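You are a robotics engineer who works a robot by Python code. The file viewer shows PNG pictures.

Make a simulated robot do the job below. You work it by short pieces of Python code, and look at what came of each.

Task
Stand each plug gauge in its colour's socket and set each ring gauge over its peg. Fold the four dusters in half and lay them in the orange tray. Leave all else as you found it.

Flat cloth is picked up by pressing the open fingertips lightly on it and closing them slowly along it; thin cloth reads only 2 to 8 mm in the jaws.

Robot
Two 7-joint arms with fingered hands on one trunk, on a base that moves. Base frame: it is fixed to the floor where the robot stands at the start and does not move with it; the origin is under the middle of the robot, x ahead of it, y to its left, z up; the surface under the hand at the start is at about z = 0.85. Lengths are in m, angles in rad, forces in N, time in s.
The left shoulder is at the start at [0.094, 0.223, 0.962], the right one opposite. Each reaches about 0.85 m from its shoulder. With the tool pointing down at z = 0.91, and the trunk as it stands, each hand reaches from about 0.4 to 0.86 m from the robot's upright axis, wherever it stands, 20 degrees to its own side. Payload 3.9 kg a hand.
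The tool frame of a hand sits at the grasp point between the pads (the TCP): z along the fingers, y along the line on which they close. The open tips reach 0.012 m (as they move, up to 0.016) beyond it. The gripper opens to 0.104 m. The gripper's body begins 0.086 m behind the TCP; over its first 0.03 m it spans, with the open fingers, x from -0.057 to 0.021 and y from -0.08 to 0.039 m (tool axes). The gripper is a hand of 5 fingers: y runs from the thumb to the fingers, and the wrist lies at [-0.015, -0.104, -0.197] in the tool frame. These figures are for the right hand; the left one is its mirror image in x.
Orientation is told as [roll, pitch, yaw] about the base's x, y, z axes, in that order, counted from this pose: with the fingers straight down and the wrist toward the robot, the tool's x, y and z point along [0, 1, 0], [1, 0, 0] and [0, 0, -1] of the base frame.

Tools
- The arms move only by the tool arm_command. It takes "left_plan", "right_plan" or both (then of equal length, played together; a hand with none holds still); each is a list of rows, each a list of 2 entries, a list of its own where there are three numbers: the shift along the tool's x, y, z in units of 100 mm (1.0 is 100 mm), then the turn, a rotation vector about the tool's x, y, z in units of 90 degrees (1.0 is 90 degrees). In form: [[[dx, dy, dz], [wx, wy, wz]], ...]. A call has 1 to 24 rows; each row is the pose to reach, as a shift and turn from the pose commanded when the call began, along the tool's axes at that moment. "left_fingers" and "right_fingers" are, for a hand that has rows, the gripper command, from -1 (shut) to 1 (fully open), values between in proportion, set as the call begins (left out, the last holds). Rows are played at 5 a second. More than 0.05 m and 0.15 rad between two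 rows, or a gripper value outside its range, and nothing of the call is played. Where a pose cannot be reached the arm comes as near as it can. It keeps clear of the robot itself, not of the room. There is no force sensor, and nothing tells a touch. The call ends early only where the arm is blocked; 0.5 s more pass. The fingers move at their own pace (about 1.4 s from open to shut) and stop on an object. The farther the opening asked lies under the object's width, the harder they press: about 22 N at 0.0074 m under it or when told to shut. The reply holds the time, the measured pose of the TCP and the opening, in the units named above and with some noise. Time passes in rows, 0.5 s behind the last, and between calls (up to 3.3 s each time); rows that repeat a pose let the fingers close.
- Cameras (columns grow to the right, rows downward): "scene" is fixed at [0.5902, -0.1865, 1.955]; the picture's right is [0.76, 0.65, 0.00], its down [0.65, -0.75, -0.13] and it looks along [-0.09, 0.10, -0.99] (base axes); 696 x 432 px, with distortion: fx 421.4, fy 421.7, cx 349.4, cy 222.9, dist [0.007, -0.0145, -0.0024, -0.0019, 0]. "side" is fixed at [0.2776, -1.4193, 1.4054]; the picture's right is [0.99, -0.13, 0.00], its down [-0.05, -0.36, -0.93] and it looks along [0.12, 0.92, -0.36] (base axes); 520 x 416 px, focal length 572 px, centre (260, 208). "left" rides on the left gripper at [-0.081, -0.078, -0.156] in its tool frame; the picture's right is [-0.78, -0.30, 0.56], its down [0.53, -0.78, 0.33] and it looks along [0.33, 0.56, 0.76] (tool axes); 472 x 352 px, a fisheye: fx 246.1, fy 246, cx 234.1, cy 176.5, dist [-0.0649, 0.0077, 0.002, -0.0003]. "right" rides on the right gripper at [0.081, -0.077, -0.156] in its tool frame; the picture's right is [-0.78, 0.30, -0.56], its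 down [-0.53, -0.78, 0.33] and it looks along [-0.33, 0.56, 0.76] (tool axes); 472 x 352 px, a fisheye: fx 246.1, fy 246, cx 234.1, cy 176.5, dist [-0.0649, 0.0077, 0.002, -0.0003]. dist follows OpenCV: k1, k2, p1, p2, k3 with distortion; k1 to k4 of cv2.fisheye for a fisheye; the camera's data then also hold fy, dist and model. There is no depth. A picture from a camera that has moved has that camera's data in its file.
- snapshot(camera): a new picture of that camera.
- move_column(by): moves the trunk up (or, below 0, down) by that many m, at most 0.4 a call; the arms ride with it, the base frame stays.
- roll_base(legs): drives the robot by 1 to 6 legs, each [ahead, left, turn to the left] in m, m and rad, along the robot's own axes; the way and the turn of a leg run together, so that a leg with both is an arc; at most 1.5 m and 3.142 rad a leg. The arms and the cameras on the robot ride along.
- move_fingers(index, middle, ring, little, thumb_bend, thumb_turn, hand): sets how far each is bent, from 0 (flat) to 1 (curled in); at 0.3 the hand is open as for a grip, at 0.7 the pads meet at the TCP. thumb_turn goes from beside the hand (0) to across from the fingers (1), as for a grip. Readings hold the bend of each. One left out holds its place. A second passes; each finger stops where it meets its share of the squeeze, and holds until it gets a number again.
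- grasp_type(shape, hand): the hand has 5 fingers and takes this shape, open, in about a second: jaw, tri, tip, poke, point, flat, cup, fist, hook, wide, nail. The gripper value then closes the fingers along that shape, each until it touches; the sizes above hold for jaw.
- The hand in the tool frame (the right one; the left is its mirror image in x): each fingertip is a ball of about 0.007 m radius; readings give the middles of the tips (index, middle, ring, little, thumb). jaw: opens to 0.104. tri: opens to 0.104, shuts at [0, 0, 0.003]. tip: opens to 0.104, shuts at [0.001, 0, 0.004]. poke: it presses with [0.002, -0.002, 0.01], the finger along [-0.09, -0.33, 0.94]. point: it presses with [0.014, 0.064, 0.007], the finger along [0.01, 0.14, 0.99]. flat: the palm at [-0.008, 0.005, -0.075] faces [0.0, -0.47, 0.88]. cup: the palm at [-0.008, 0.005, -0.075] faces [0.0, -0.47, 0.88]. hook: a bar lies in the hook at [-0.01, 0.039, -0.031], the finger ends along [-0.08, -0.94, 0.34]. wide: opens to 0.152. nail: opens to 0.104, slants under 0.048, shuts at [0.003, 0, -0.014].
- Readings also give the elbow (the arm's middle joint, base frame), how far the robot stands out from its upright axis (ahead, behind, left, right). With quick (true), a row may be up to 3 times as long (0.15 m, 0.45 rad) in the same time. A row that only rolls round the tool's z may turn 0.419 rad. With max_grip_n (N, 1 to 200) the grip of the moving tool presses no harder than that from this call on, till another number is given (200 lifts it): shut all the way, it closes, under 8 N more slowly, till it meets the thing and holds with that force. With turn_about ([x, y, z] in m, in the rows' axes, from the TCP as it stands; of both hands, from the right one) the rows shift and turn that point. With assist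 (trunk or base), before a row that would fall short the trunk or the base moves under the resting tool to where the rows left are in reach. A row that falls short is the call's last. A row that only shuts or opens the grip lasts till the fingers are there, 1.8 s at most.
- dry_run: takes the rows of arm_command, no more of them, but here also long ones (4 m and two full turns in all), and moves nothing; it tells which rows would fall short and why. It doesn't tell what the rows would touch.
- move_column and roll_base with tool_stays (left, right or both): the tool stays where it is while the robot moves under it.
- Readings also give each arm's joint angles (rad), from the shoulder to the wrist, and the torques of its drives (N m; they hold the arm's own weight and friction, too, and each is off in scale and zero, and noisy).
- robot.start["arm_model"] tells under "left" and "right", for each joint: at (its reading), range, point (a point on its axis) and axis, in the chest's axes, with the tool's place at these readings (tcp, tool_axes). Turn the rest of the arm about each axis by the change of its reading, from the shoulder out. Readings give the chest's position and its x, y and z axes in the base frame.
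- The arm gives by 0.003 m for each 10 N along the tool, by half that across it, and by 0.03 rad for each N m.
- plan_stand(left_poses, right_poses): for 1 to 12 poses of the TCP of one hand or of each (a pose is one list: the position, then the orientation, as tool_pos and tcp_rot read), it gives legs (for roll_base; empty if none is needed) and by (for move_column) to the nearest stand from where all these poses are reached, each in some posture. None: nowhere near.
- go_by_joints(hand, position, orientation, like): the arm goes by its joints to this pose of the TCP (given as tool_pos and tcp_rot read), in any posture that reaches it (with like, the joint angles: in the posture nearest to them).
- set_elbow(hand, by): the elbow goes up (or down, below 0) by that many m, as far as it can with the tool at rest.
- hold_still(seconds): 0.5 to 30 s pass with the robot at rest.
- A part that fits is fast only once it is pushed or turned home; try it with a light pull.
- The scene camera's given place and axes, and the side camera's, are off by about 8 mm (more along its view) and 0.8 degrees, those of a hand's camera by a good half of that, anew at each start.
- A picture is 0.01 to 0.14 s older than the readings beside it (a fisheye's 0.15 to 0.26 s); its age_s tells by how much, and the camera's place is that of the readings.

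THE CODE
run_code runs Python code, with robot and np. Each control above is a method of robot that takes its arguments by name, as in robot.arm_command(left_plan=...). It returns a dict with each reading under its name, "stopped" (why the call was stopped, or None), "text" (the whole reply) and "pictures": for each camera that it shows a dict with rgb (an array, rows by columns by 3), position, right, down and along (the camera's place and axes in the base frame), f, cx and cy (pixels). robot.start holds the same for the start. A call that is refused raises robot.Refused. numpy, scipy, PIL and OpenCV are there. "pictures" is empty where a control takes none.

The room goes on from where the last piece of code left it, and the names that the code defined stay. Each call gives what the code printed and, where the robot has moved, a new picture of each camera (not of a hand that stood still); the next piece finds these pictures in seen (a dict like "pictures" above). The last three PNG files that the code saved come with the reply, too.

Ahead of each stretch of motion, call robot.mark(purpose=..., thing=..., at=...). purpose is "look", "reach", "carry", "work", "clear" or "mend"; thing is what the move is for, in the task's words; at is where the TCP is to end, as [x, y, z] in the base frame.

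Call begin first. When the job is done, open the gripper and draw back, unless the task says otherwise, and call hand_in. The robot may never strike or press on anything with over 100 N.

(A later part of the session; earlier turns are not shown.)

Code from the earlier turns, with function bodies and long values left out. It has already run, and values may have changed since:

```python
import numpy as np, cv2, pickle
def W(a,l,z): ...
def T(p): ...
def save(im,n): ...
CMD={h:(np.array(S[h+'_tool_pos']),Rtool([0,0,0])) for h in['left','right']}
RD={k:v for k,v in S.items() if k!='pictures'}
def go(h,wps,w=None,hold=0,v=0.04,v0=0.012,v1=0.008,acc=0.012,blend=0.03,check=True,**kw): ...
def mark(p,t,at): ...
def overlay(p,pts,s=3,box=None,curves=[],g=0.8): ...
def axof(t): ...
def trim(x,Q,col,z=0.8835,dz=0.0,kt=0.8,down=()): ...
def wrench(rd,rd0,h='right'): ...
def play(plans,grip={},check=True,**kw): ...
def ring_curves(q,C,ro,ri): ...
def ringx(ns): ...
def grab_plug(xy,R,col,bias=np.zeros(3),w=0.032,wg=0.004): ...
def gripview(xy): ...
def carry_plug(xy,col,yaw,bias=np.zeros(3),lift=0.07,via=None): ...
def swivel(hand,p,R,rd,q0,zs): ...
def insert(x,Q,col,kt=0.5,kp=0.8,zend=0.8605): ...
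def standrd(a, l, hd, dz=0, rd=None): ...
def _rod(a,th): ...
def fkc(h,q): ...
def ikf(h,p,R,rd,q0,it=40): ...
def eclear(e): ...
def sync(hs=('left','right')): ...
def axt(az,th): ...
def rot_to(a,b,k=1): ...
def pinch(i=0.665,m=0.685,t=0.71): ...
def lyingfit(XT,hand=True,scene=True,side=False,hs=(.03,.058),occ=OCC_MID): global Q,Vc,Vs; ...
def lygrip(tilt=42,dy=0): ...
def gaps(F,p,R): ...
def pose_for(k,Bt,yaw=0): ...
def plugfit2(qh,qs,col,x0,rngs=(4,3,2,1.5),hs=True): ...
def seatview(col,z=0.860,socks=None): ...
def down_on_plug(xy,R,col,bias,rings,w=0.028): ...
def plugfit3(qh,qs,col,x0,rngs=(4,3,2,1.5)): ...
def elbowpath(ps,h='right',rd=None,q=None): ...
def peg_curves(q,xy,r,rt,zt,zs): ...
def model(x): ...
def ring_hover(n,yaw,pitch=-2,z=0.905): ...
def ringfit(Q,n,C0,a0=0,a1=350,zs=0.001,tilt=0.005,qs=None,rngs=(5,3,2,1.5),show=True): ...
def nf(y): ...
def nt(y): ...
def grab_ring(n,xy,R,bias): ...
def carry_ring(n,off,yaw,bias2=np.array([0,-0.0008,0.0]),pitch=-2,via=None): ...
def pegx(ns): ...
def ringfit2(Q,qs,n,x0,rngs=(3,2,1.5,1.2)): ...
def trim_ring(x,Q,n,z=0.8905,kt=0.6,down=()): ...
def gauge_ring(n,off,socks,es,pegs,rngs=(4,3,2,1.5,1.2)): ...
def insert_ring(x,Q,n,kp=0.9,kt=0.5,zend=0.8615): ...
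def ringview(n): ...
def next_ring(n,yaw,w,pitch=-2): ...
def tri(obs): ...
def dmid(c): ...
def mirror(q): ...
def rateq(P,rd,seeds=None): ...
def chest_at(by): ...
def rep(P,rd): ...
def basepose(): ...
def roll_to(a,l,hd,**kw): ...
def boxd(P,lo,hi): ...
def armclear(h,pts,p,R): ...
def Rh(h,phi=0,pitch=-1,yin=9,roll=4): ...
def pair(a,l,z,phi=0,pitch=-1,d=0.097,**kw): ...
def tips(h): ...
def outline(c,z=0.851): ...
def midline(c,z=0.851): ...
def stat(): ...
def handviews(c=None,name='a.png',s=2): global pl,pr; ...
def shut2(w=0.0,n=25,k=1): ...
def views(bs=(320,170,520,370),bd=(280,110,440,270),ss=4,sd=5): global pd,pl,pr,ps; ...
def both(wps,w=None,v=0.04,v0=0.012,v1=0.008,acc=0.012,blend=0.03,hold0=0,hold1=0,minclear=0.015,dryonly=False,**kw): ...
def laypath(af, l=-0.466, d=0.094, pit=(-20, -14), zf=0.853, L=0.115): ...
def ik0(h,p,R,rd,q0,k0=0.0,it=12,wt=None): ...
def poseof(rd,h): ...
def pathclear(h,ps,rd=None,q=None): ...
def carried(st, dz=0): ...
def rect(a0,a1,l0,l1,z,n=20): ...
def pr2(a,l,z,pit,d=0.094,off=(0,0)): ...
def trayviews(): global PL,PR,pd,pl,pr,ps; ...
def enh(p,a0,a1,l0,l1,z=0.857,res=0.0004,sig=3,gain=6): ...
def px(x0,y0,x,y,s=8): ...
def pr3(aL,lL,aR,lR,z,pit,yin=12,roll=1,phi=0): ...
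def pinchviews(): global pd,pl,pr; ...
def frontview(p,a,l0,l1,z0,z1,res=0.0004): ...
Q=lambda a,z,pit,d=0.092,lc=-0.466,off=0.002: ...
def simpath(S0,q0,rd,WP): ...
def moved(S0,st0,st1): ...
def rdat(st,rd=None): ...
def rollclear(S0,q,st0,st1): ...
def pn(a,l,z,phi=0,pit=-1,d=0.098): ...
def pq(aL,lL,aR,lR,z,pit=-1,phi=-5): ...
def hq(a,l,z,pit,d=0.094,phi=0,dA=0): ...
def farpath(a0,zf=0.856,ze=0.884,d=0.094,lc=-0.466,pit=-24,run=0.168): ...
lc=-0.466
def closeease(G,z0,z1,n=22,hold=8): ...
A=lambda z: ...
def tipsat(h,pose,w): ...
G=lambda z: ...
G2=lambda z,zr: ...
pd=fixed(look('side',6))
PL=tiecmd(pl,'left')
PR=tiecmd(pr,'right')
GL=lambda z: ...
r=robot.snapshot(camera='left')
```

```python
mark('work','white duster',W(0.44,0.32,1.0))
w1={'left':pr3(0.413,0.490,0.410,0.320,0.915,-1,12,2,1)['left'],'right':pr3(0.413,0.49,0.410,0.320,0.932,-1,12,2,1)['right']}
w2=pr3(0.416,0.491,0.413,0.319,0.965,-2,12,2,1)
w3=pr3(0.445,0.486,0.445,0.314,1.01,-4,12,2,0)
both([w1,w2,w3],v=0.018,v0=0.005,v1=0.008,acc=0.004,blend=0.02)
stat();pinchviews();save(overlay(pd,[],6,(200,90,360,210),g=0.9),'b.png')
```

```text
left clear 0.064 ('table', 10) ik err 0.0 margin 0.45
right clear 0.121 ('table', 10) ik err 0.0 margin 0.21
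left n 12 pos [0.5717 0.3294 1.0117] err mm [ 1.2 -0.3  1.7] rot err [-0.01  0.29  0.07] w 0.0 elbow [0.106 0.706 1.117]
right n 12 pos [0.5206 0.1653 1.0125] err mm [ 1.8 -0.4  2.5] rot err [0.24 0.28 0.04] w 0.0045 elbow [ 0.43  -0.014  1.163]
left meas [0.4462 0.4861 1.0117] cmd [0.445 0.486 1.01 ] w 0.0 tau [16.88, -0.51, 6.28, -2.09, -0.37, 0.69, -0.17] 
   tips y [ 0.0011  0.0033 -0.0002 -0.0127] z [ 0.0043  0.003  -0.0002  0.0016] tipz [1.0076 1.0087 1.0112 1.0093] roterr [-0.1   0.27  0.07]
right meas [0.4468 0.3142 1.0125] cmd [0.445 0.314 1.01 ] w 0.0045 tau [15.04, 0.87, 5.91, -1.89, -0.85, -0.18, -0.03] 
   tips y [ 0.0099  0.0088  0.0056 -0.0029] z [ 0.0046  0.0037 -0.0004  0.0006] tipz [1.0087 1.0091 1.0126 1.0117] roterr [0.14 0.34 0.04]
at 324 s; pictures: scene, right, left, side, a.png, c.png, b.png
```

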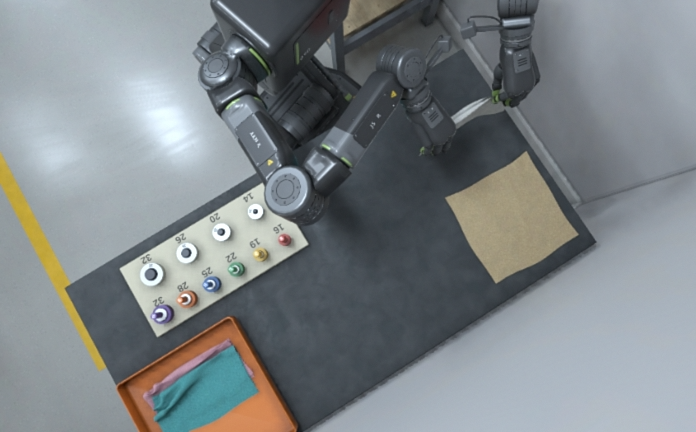

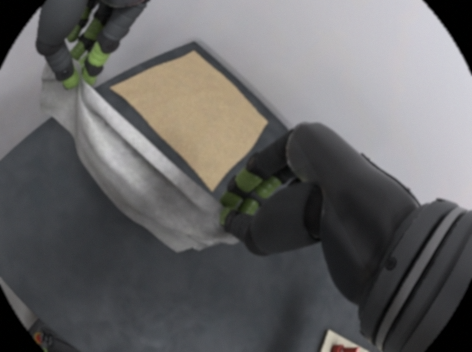

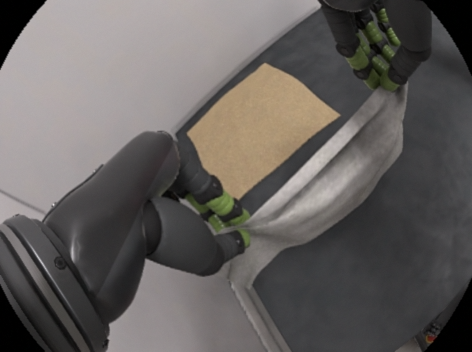

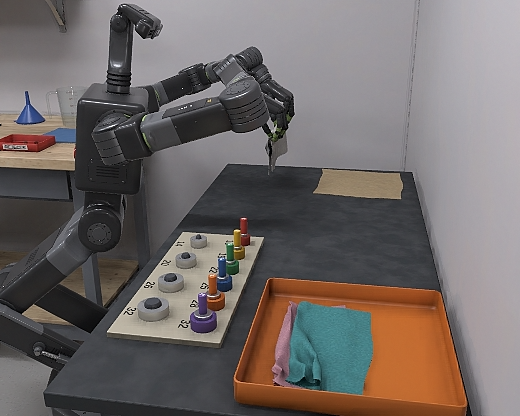

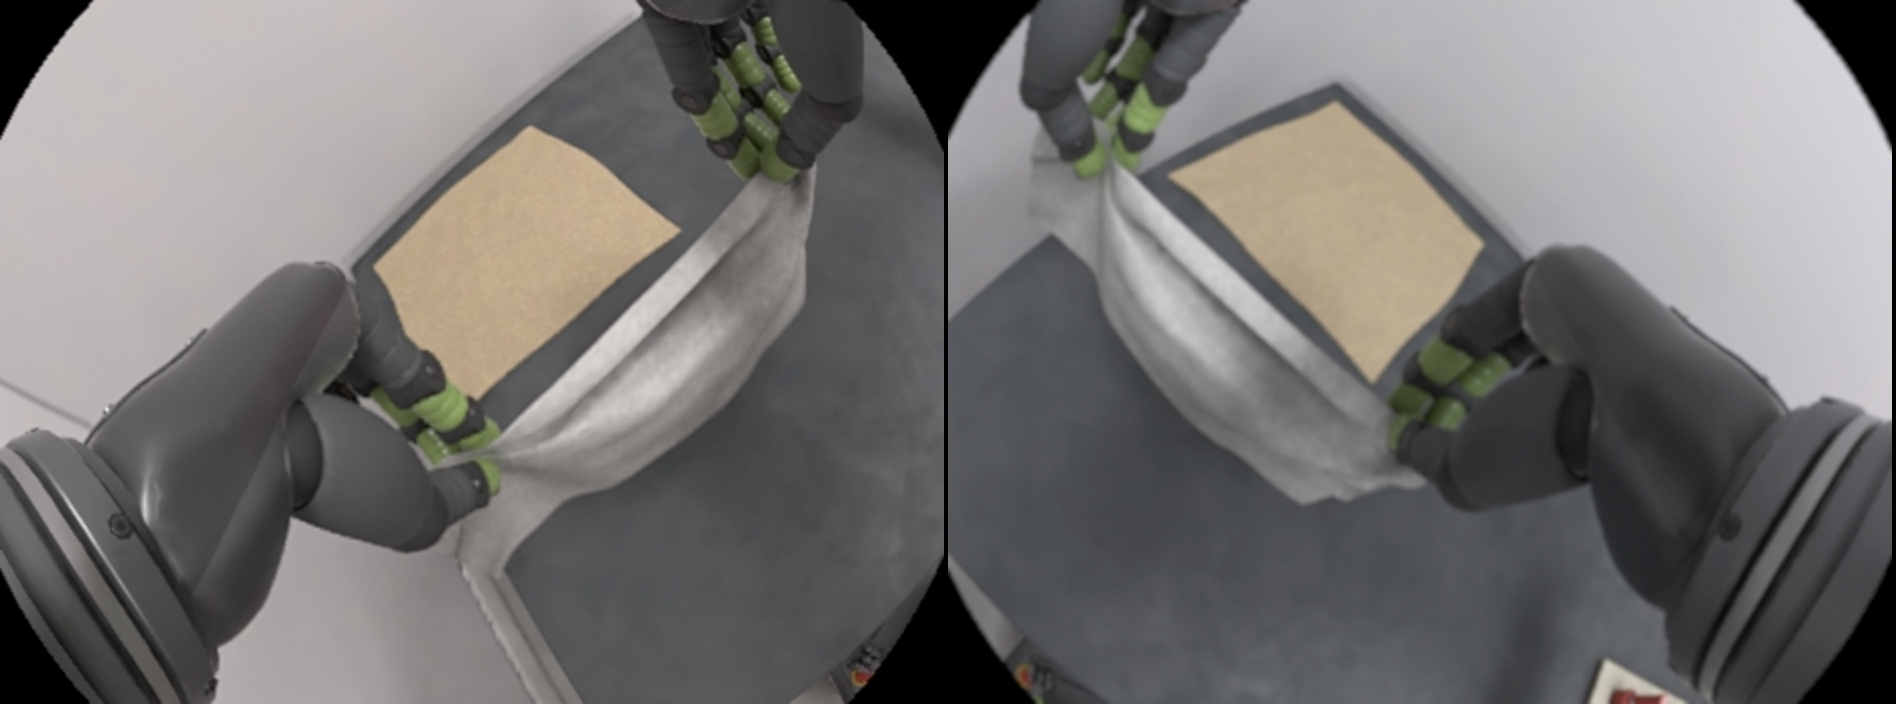

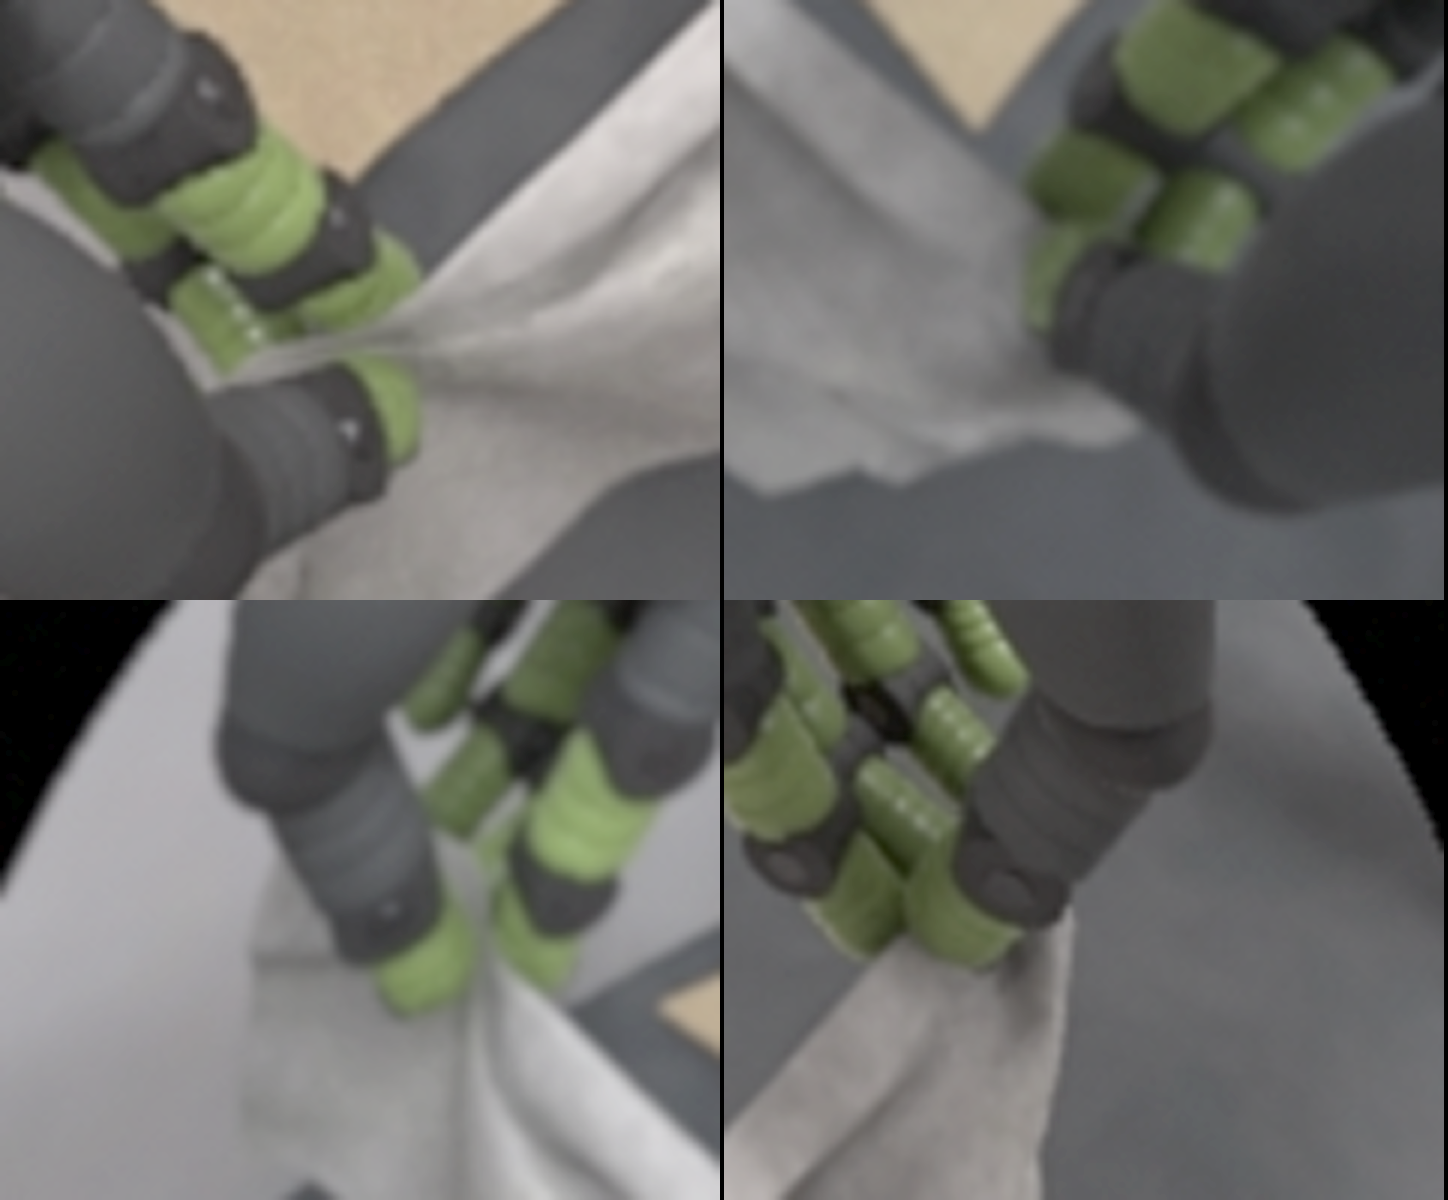

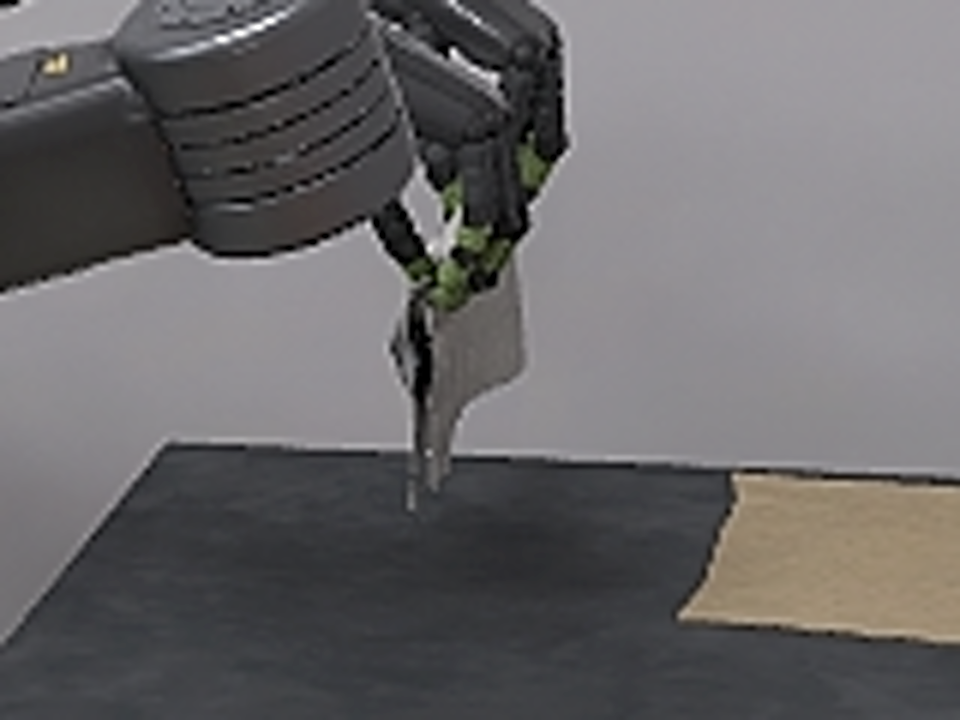

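```python
st0=basepose();st1=np.array([0.0,-0.395,-20.3]);dW=0.086
CT=hq(0.74,lc,1.06,-12,dW);CH=moved(CT,st1,st0)
print({h:T(CH[h][0]).round(3) for h in CH})
q0={h:np.array(RD[h+'_joint angles']) for h in CH}
q1=simpath(CMD,q0,RD,[CH]);rollclear(CH,q1,st0,st1)
lay=[hq(0.81,lc,1.026,-20,dW),hq(0.83,lc,0.985,-24,dW),hq(0.826,lc,0.955,-24,dW),hq(0.76,lc,0.925,-20,dW),hq(0.715,lc,0.885,-16,dW)]
q2=simpath(CT,q1,rdat(st1),lay[:3]);q3=simpath(lay[2],q2,rdat(st1),lay[3:])
both([CH],v=0.03,v0=0.008,v1=0.008,acc=0.006,dryonly=True)
```

```text
{'left': array([0.683, 0.465, 1.06 ]), 'right': array([0.745, 0.305, 1.06 ])}
   left c0.171 wall 10 e0.000 m0.56 [ 1.96  0.16 -1.47  0.84  1.21 -1.11  0.58] elbow [0.262 0.544 1.15 ]
   right c0.092 wall 10 e0.000 m0.28 [ 1.92  0.33 -1.37  0.87  1.29 -1.08  0.32] elbow [0.436 0.007 1.136]
   roll left (np.float64(0.107), 'wall', 10)
   roll right (np.float64(0.086), 'wall', 10)
   left c0.037 wall 10 e0.000 m0.37 [ 1.75  0.02 -1.54  0.5   1.05 -0.66  0.54] elbow [ 0.386 -0.201  1.081]
   right c0.037 wall 10 e0.000 m0.40 [ 1.71  0.16 -1.38  0.52  1.22 -0.62  0.15] elbow [ 0.363 -0.665  1.071]
   left c0.048 wall 10 e0.000 m0.47 [ 1.72  0.33 -1.65  1.25  0.82 -0.92  1.05] elbow [ 0.38  -0.099  1.067]
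   right c0.048 wall 10 e0.000 m0.61 [ 1.64  0.52 -1.51  1.28  0.93 -0.81  0.72] elbow [ 0.324 -0.777  1.048]
left clear 0.171 ('wall', 10) ik err 0.0 margin 0.56
right clear 0.092 ('wall', 10) ik err 0.0 margin 0.27
every row is in reach
left fingertips at the last pose, as now bent (base frame): [[0.793, 0.232, 1.058], [0.797, 0.25, 1.059], [0.796, 0.266, 1.061], [0.797, 0.281, 1.074], [0.78, 0.241, 1.057]]
right fingertips at the last pose, as now bent (base frame): [[0.811, 0.075, 1.059], [0.815, 0.059, 1.061], [0.815, 0.041, 1.063], [0.818, 0.027, 1.075], [0.8, 0.067, 1.06]]
at 324 s; pictures: scene, side
```

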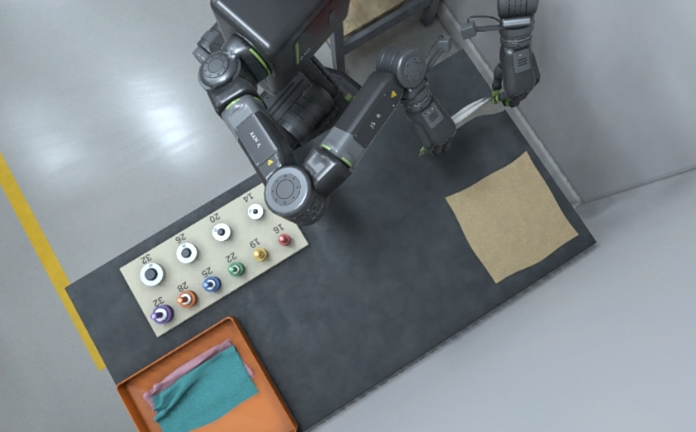

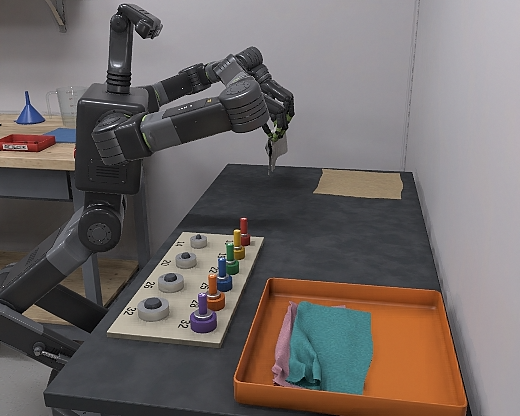

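```python
lw=lc-0.008
CT=hq(0.74,lw,1.06,-12,dW);CH=moved(CT,st1,st0)
mark('carry','white duster',hq(0.715,lw,0.885,-16,dW)['right'][0])
both([CH],v=0.03,v0=0.008,v1=0.008,acc=0.006)
roll_to(*st1)
stat();trayviews()
```

```text
left clear 0.168 ('wall', 10) ik err 0.0 margin 0.54
right clear 0.089 ('wall', 10) ik err 0.0 margin 0.27
left n 14 pos [0.7917 0.2315 1.062 ] err mm [0.  0.9 2. ] rot err [ 0.12  0.14 -0.26] w 0.0 elbow [0.266 0.541 1.152]
right n 14 pos [0.8057 0.0591 1.062 ] err mm [2.5 0.1 2. ] rot err [ 0.12  0.02 -0.08] w 0.0044 elbow [0.438 0.001 1.138]
leg [-0.078 -0.575 -0.372] None now [ -0.001  -0.402 -20.856] t 331.5
left meas [ 0.7419 -0.403   1.0603] cmd [ 0.7413 -0.4049  1.06  ] w 0.0 tau [23.03, 0.23, 3.99, -1.21, -0.34, 0.78, -0.23] 
   tips y [ 0.0011  0.0033 -0.0002 -0.0127] z [ 0.0043  0.003  -0.0002  0.0016] tipz [1.0563 1.0581 1.0607 1.0562] roterr [0. 0. 0.]
right meas [ 0.7409 -0.5742  1.0612] cmd [ 0.7403 -0.5763  1.0606] w 0.0044 tau [20.02, 0.92, 5.21, -0.11, -0.34, 0.86, -0.02] 
   tips y [ 0.0099  0.0075  0.0056 -0.0031] z [ 0.0046  0.003  -0.0004  0.0004] tipz [1.0587 1.0599 1.0629 1.0602] roterr [0. 0. 0.]
at 332 s; pictures: scene, right, left, side, a.png, b.png, c.png
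```

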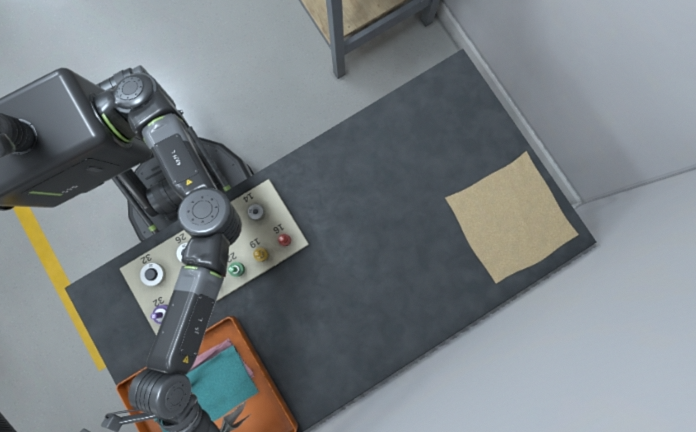

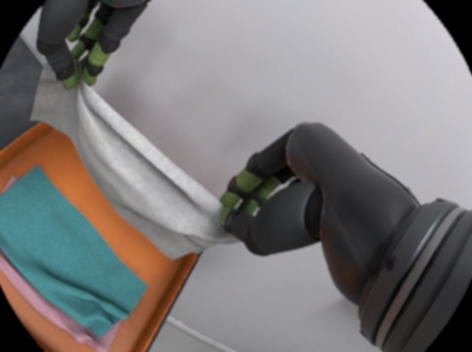

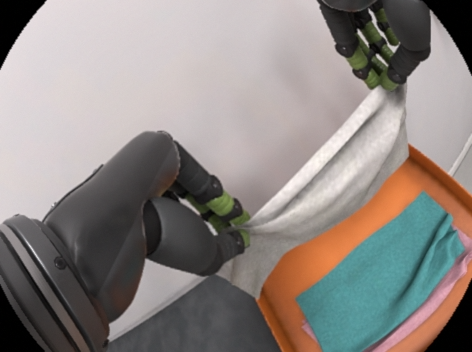

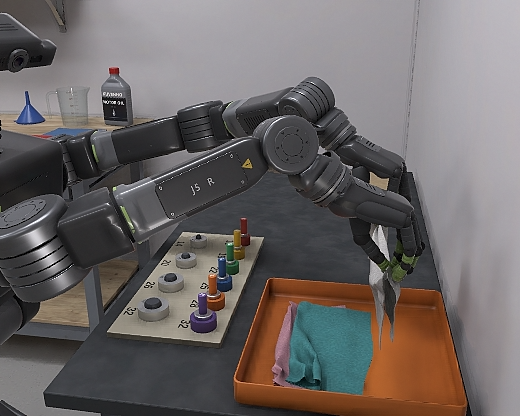

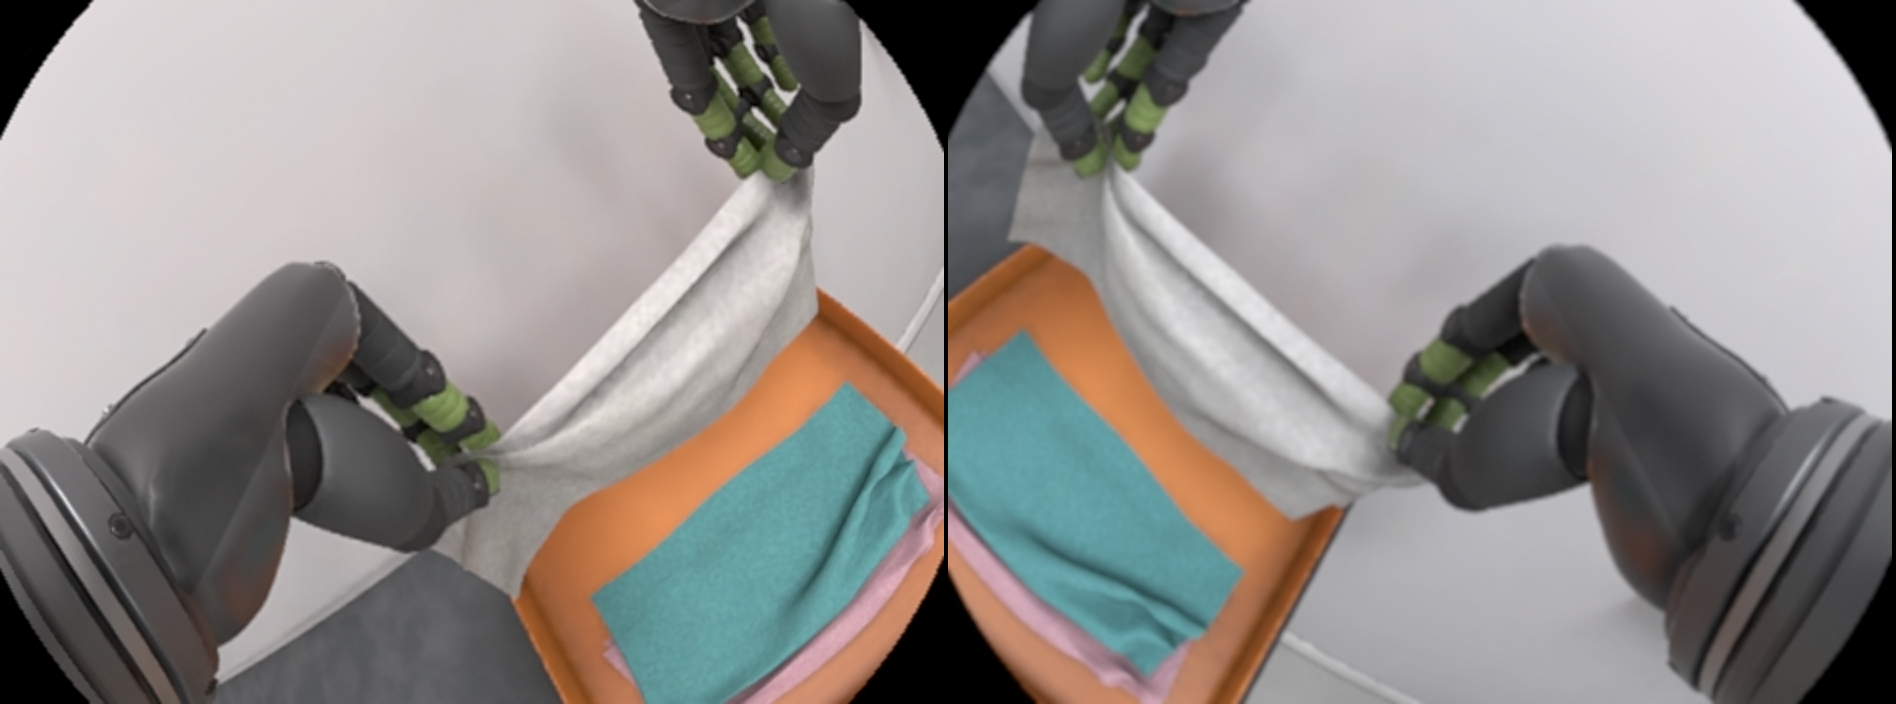

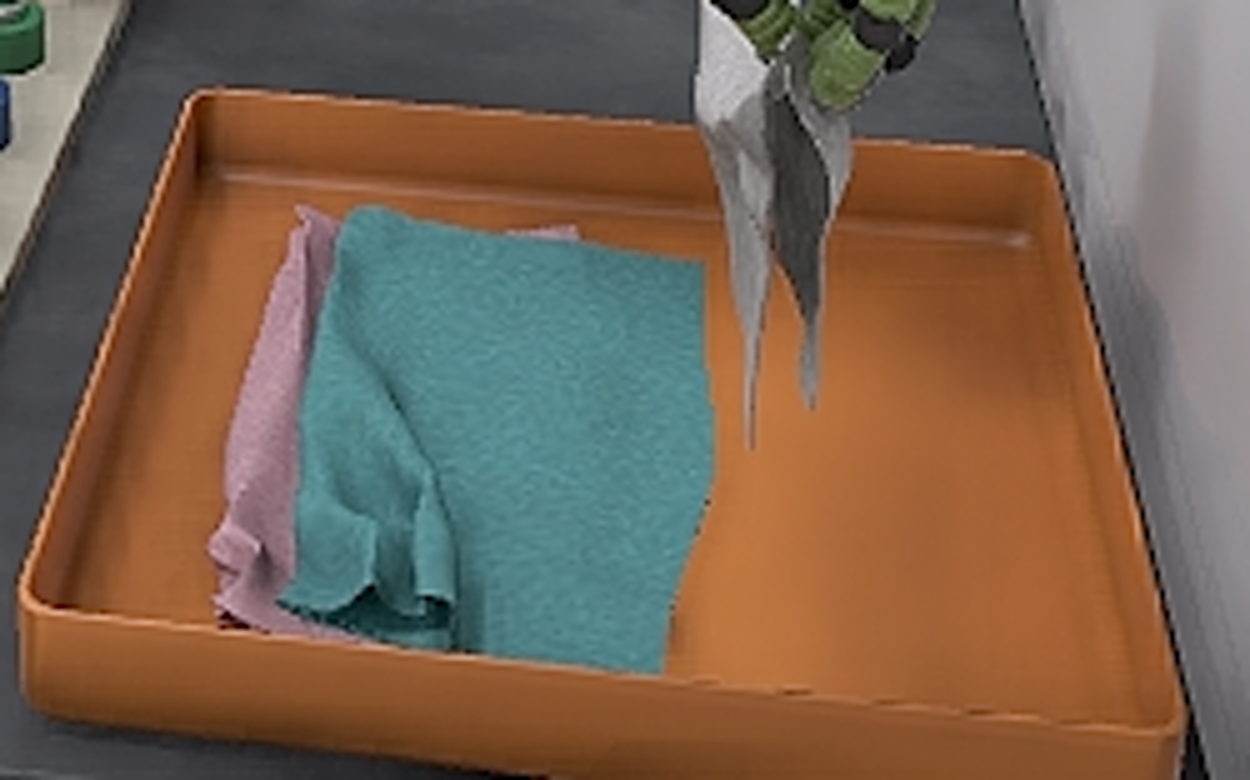

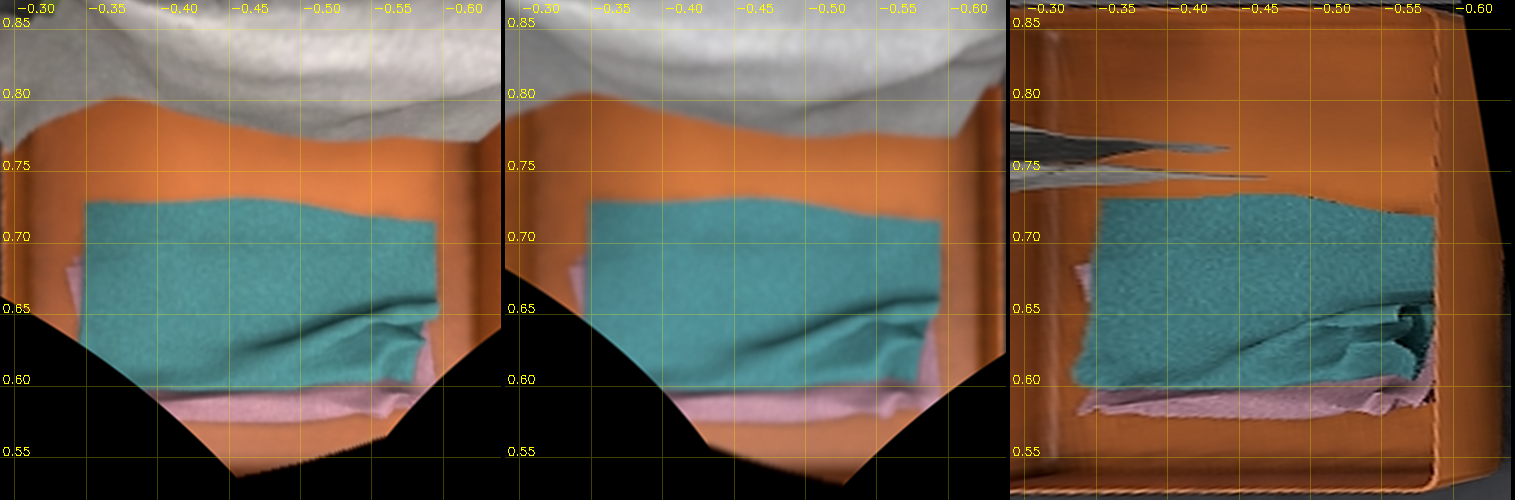

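```python
for nm,obs in dict(RN=[(PR,(173.5,260)),(pd,(380,349.6))],LN=[(PL,(256.5,298.5)),(PR,(31,120))]).items():
    try:
        X=tri(obs);print(nm,X if isinstance(X,tuple) else T(X).round(3), T(X[0]).round(3) if isinstance(X,tuple) else '')
    except Exception as e: print(e)
save(overlay(pd,[],7,(340,200,450,360),g=0.8),'b.png')
```

```text
RN [ 0.739 -0.587  0.936] 
LN [ 0.722 -0.343  0.957]
at 332 s; pictures: b.png
```

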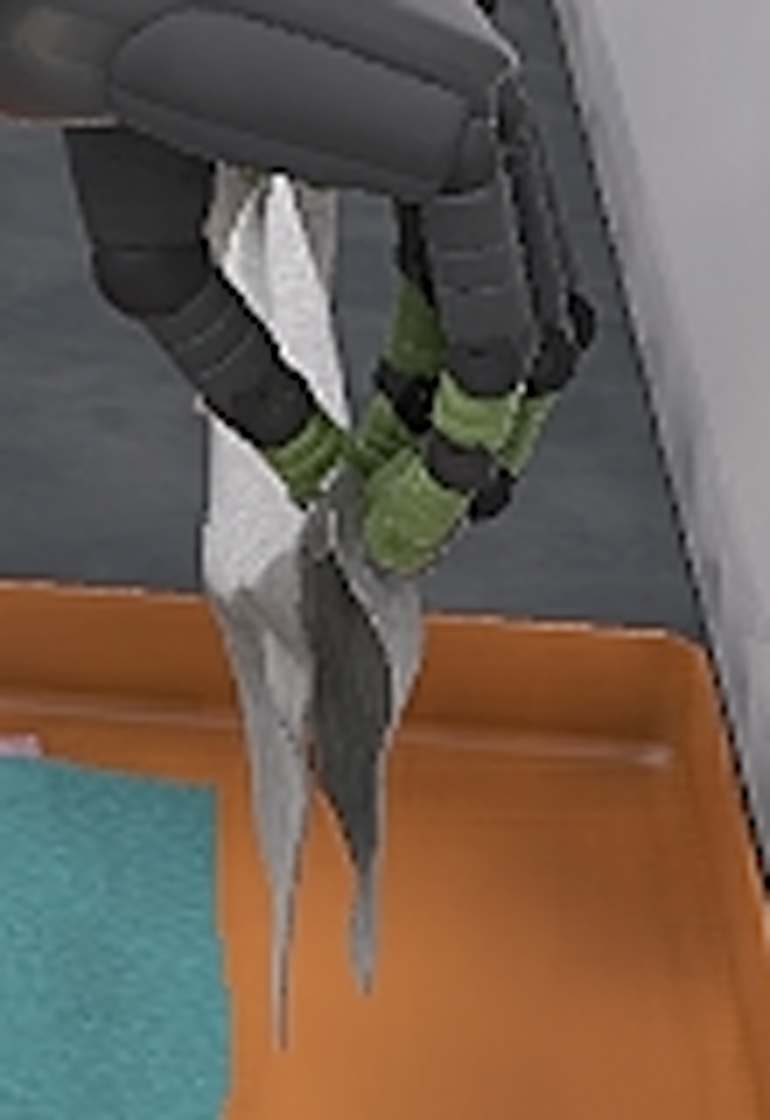

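```python
def hz(aL,zL,aR,zR,pit,l=-0.487,D=0.1715):
    d=0.5*np.sqrt(D*D-(aL-aR)**2-(zL-zR)**2)
    return {'left':pr3(aL,l+d,aR,l-d,zL,pit,12,2,0)['left'],'right':pr3(aL,l+d,aR,l-d,zR,pit,12,2,0)['right']}
p1=[hz(0.805,1.015,0.803,1.028,-20),hz(0.828,0.968,0.824,0.988,-24),hz(0.826,0.944,0.822,0.965,-24),hz(0.782,0.926,0.778,0.944,-22)]
both(p1,v=0.016,v0=0.008,v1=0.008,acc=0.004,blend=0.015)
stat();trayviews()
```

```text
left clear 0.038 ('wall', 10) ik err 0.0 margin 0.42
right clear 0.042 ('wall', 10) ik err 0.0 margin 0.54
left n 15 pos [ 0.6241 -0.6182  0.9266] err mm [-0.9  0.1  0.6] rot err [-0.06 -0.22 -0.1 ] w 0.0 elbow [ 0.386 -0.156  1.076]
right n 15 pos [ 0.5719 -0.7812  0.9457] err mm [ 2.  -1.5  1.7] rot err [ 0.05  0.01 -0.21] w 0.0044 elbow [ 0.342 -0.754  1.067]
left meas [ 0.7811 -0.4019  0.9266] cmd [ 0.782  -0.4017  0.926 ] w 0.0 tau [22.44, 1.71, 5.32, -0.52, -0.47, 0.59, -0.23] 
   tips y [ 0.0011  0.0033 -0.0002 -0.0127] z [ 0.0043  0.003  -0.0002  0.0016] tipz [0.9227 0.9256 0.928  0.9204] roterr [ 0.01 -0.23 -0.1 ]
right meas [ 0.7803 -0.5731  0.9457] cmd [ 0.778  -0.5723  0.944 ] w 0.0044 tau [20.92, 0.01, 6.12, -0.06, -0.39, 0.82, 0.0] 
   tips y [ 0.0099  0.0075  0.0056 -0.0031] z [ 0.0046  0.003  -0.0004  0.0004] tipz [0.9448 0.9461 0.9494 0.9441] roterr [ 0.04  0.02 -0.21]
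at 336 s; pictures: scene, right, left, side, a.png, b.png, c.png
```

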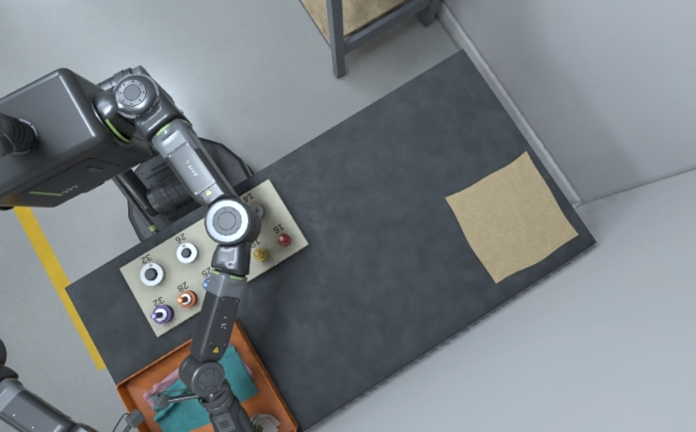

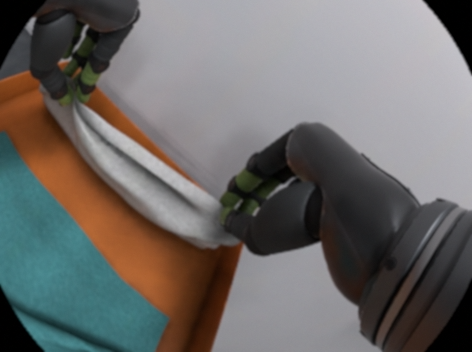

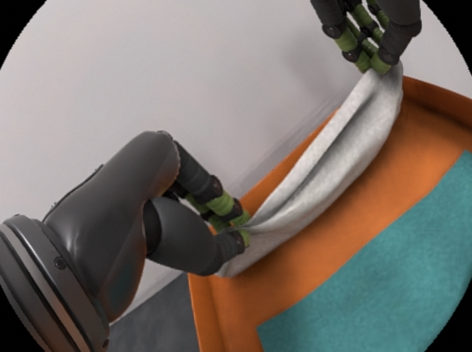

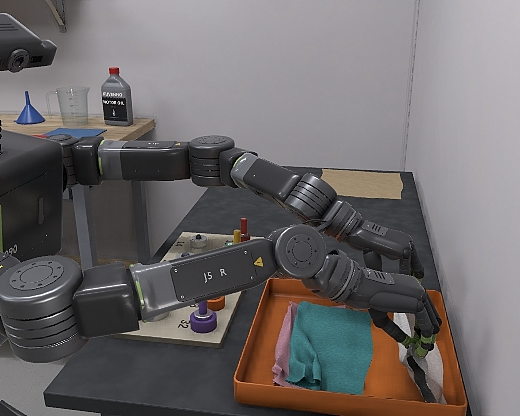

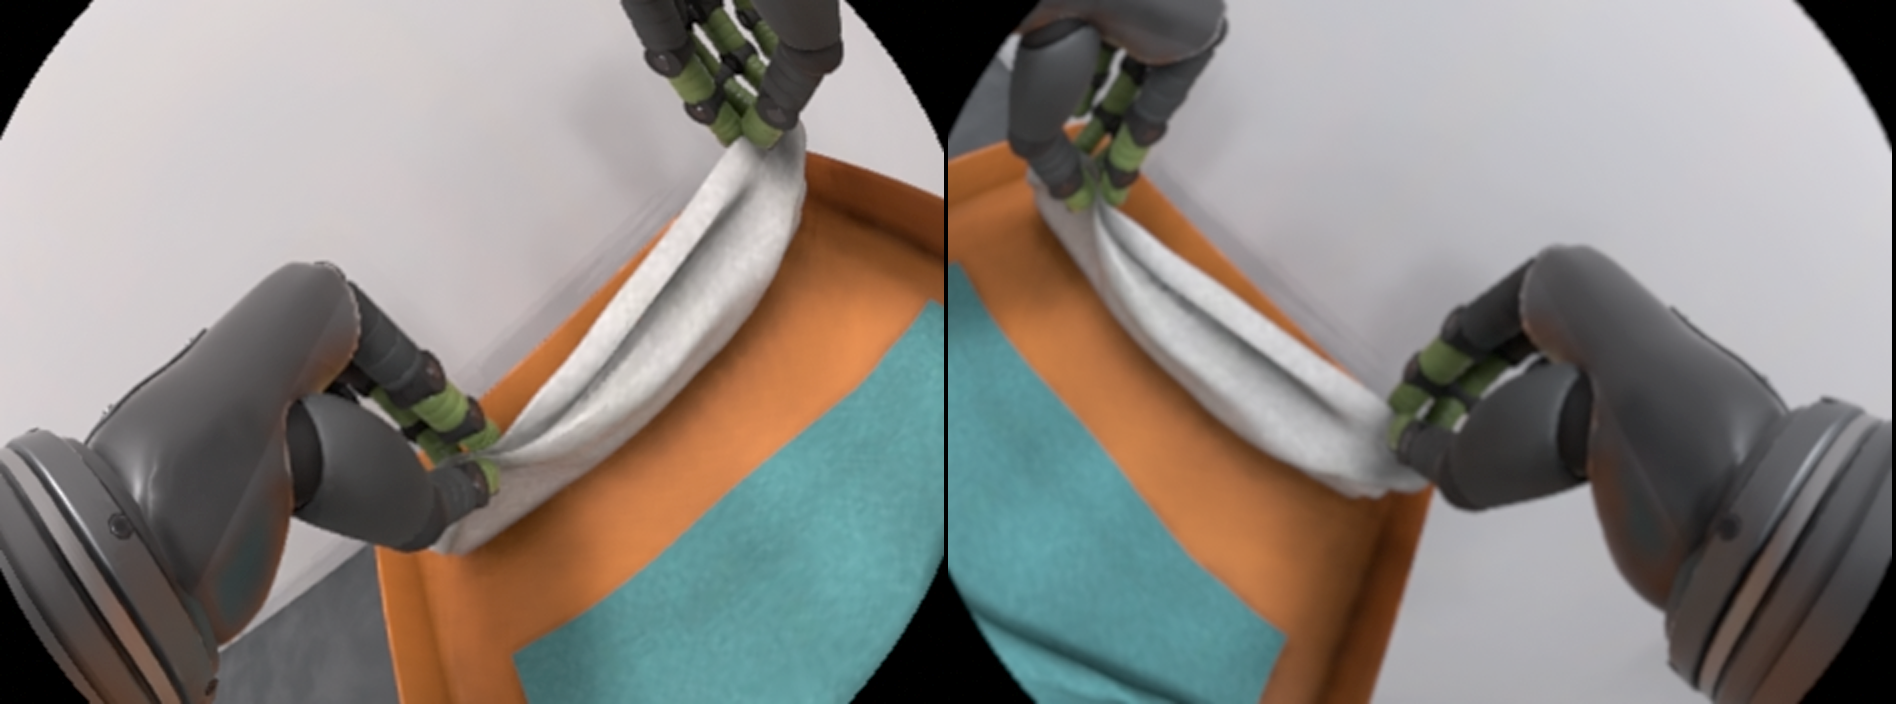

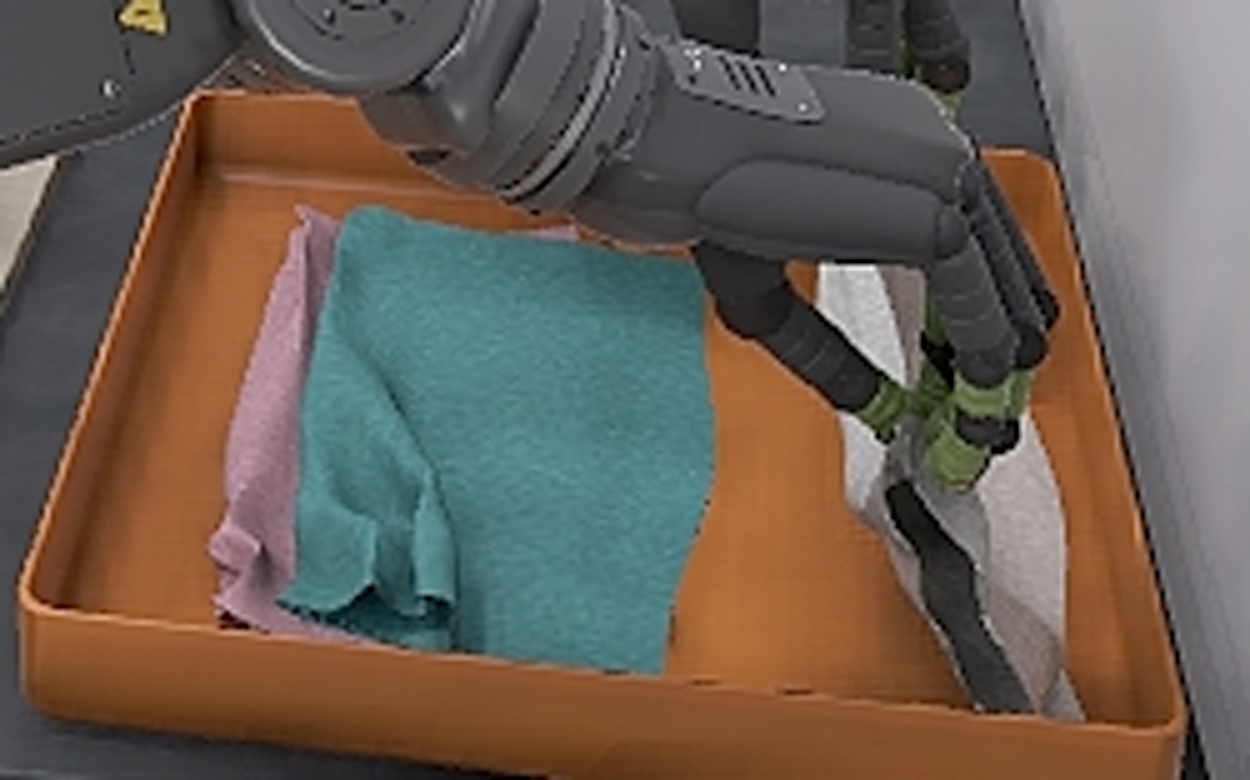

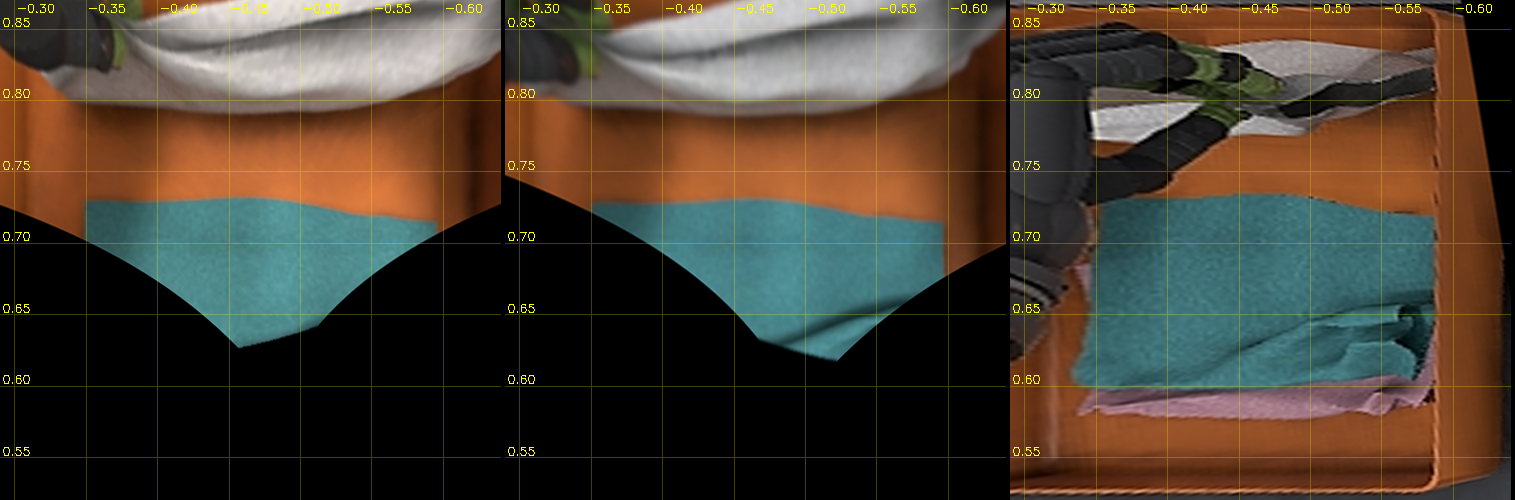

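```python
p2=[hz(0.748,0.912,0.743,0.924,-20),hz(0.724,0.893,0.715,0.900,-18),hz(0.714,0.882,0.703,0.883,-17)]
both(p2,v=0.014,v0=0.008,v1=0.005,acc=0.004,blend=0.015)
stat();trayviews()
```

```text
left clear 0.074 ('table', 9) ik err 0.0 margin 0.62
right clear 0.075 ('table', 9) ik err 0.0 margin 0.8
left n 9 pos [ 0.5616 -0.5966  0.8816] err mm [ 1.4  1.  -0.4] rot err [-0.08 -0.41  0.22] w 0.0 elbow [ 0.381 -0.116  1.06 ]
right n 9 pos [ 0.4969 -0.7587  0.8845] err mm [-1.4 -1.2  1.5] rot err [-0.09 -0.11  0.19] w 0.0044 elbow [ 0.313 -0.807  1.043]
left meas [ 0.715  -0.4001  0.8816] cmd [ 0.714  -0.4014  0.882 ] w 0.0 tau [21.67, 0.94, 6.21, -0.57, -0.62, 0.41, -0.2] 
   tips y [ 0.0011  0.0033 -0.0002 -0.0127] z [ 0.0043  0.003  -0.0002  0.0016] tipz [0.8776 0.88   0.8826 0.8764] roterr [ 0.04 -0.42  0.22]
right meas [ 0.702  -0.5742  0.8845] cmd [ 0.703  -0.5726  0.883 ] w 0.0044 tau [19.59, 0.52, 6.83, 0.08, -0.53, 0.6, -0.04] 
   tips y [ 0.0099  0.0075  0.0056 -0.0031] z [ 0.0046  0.003  -0.0004  0.0004] tipz [0.8828 0.8841 0.8873 0.8832] roterr [-0.05 -0.13  0.19]
at 339 s; pictures: scene, right, left, side, a.png, b.png, c.png
```

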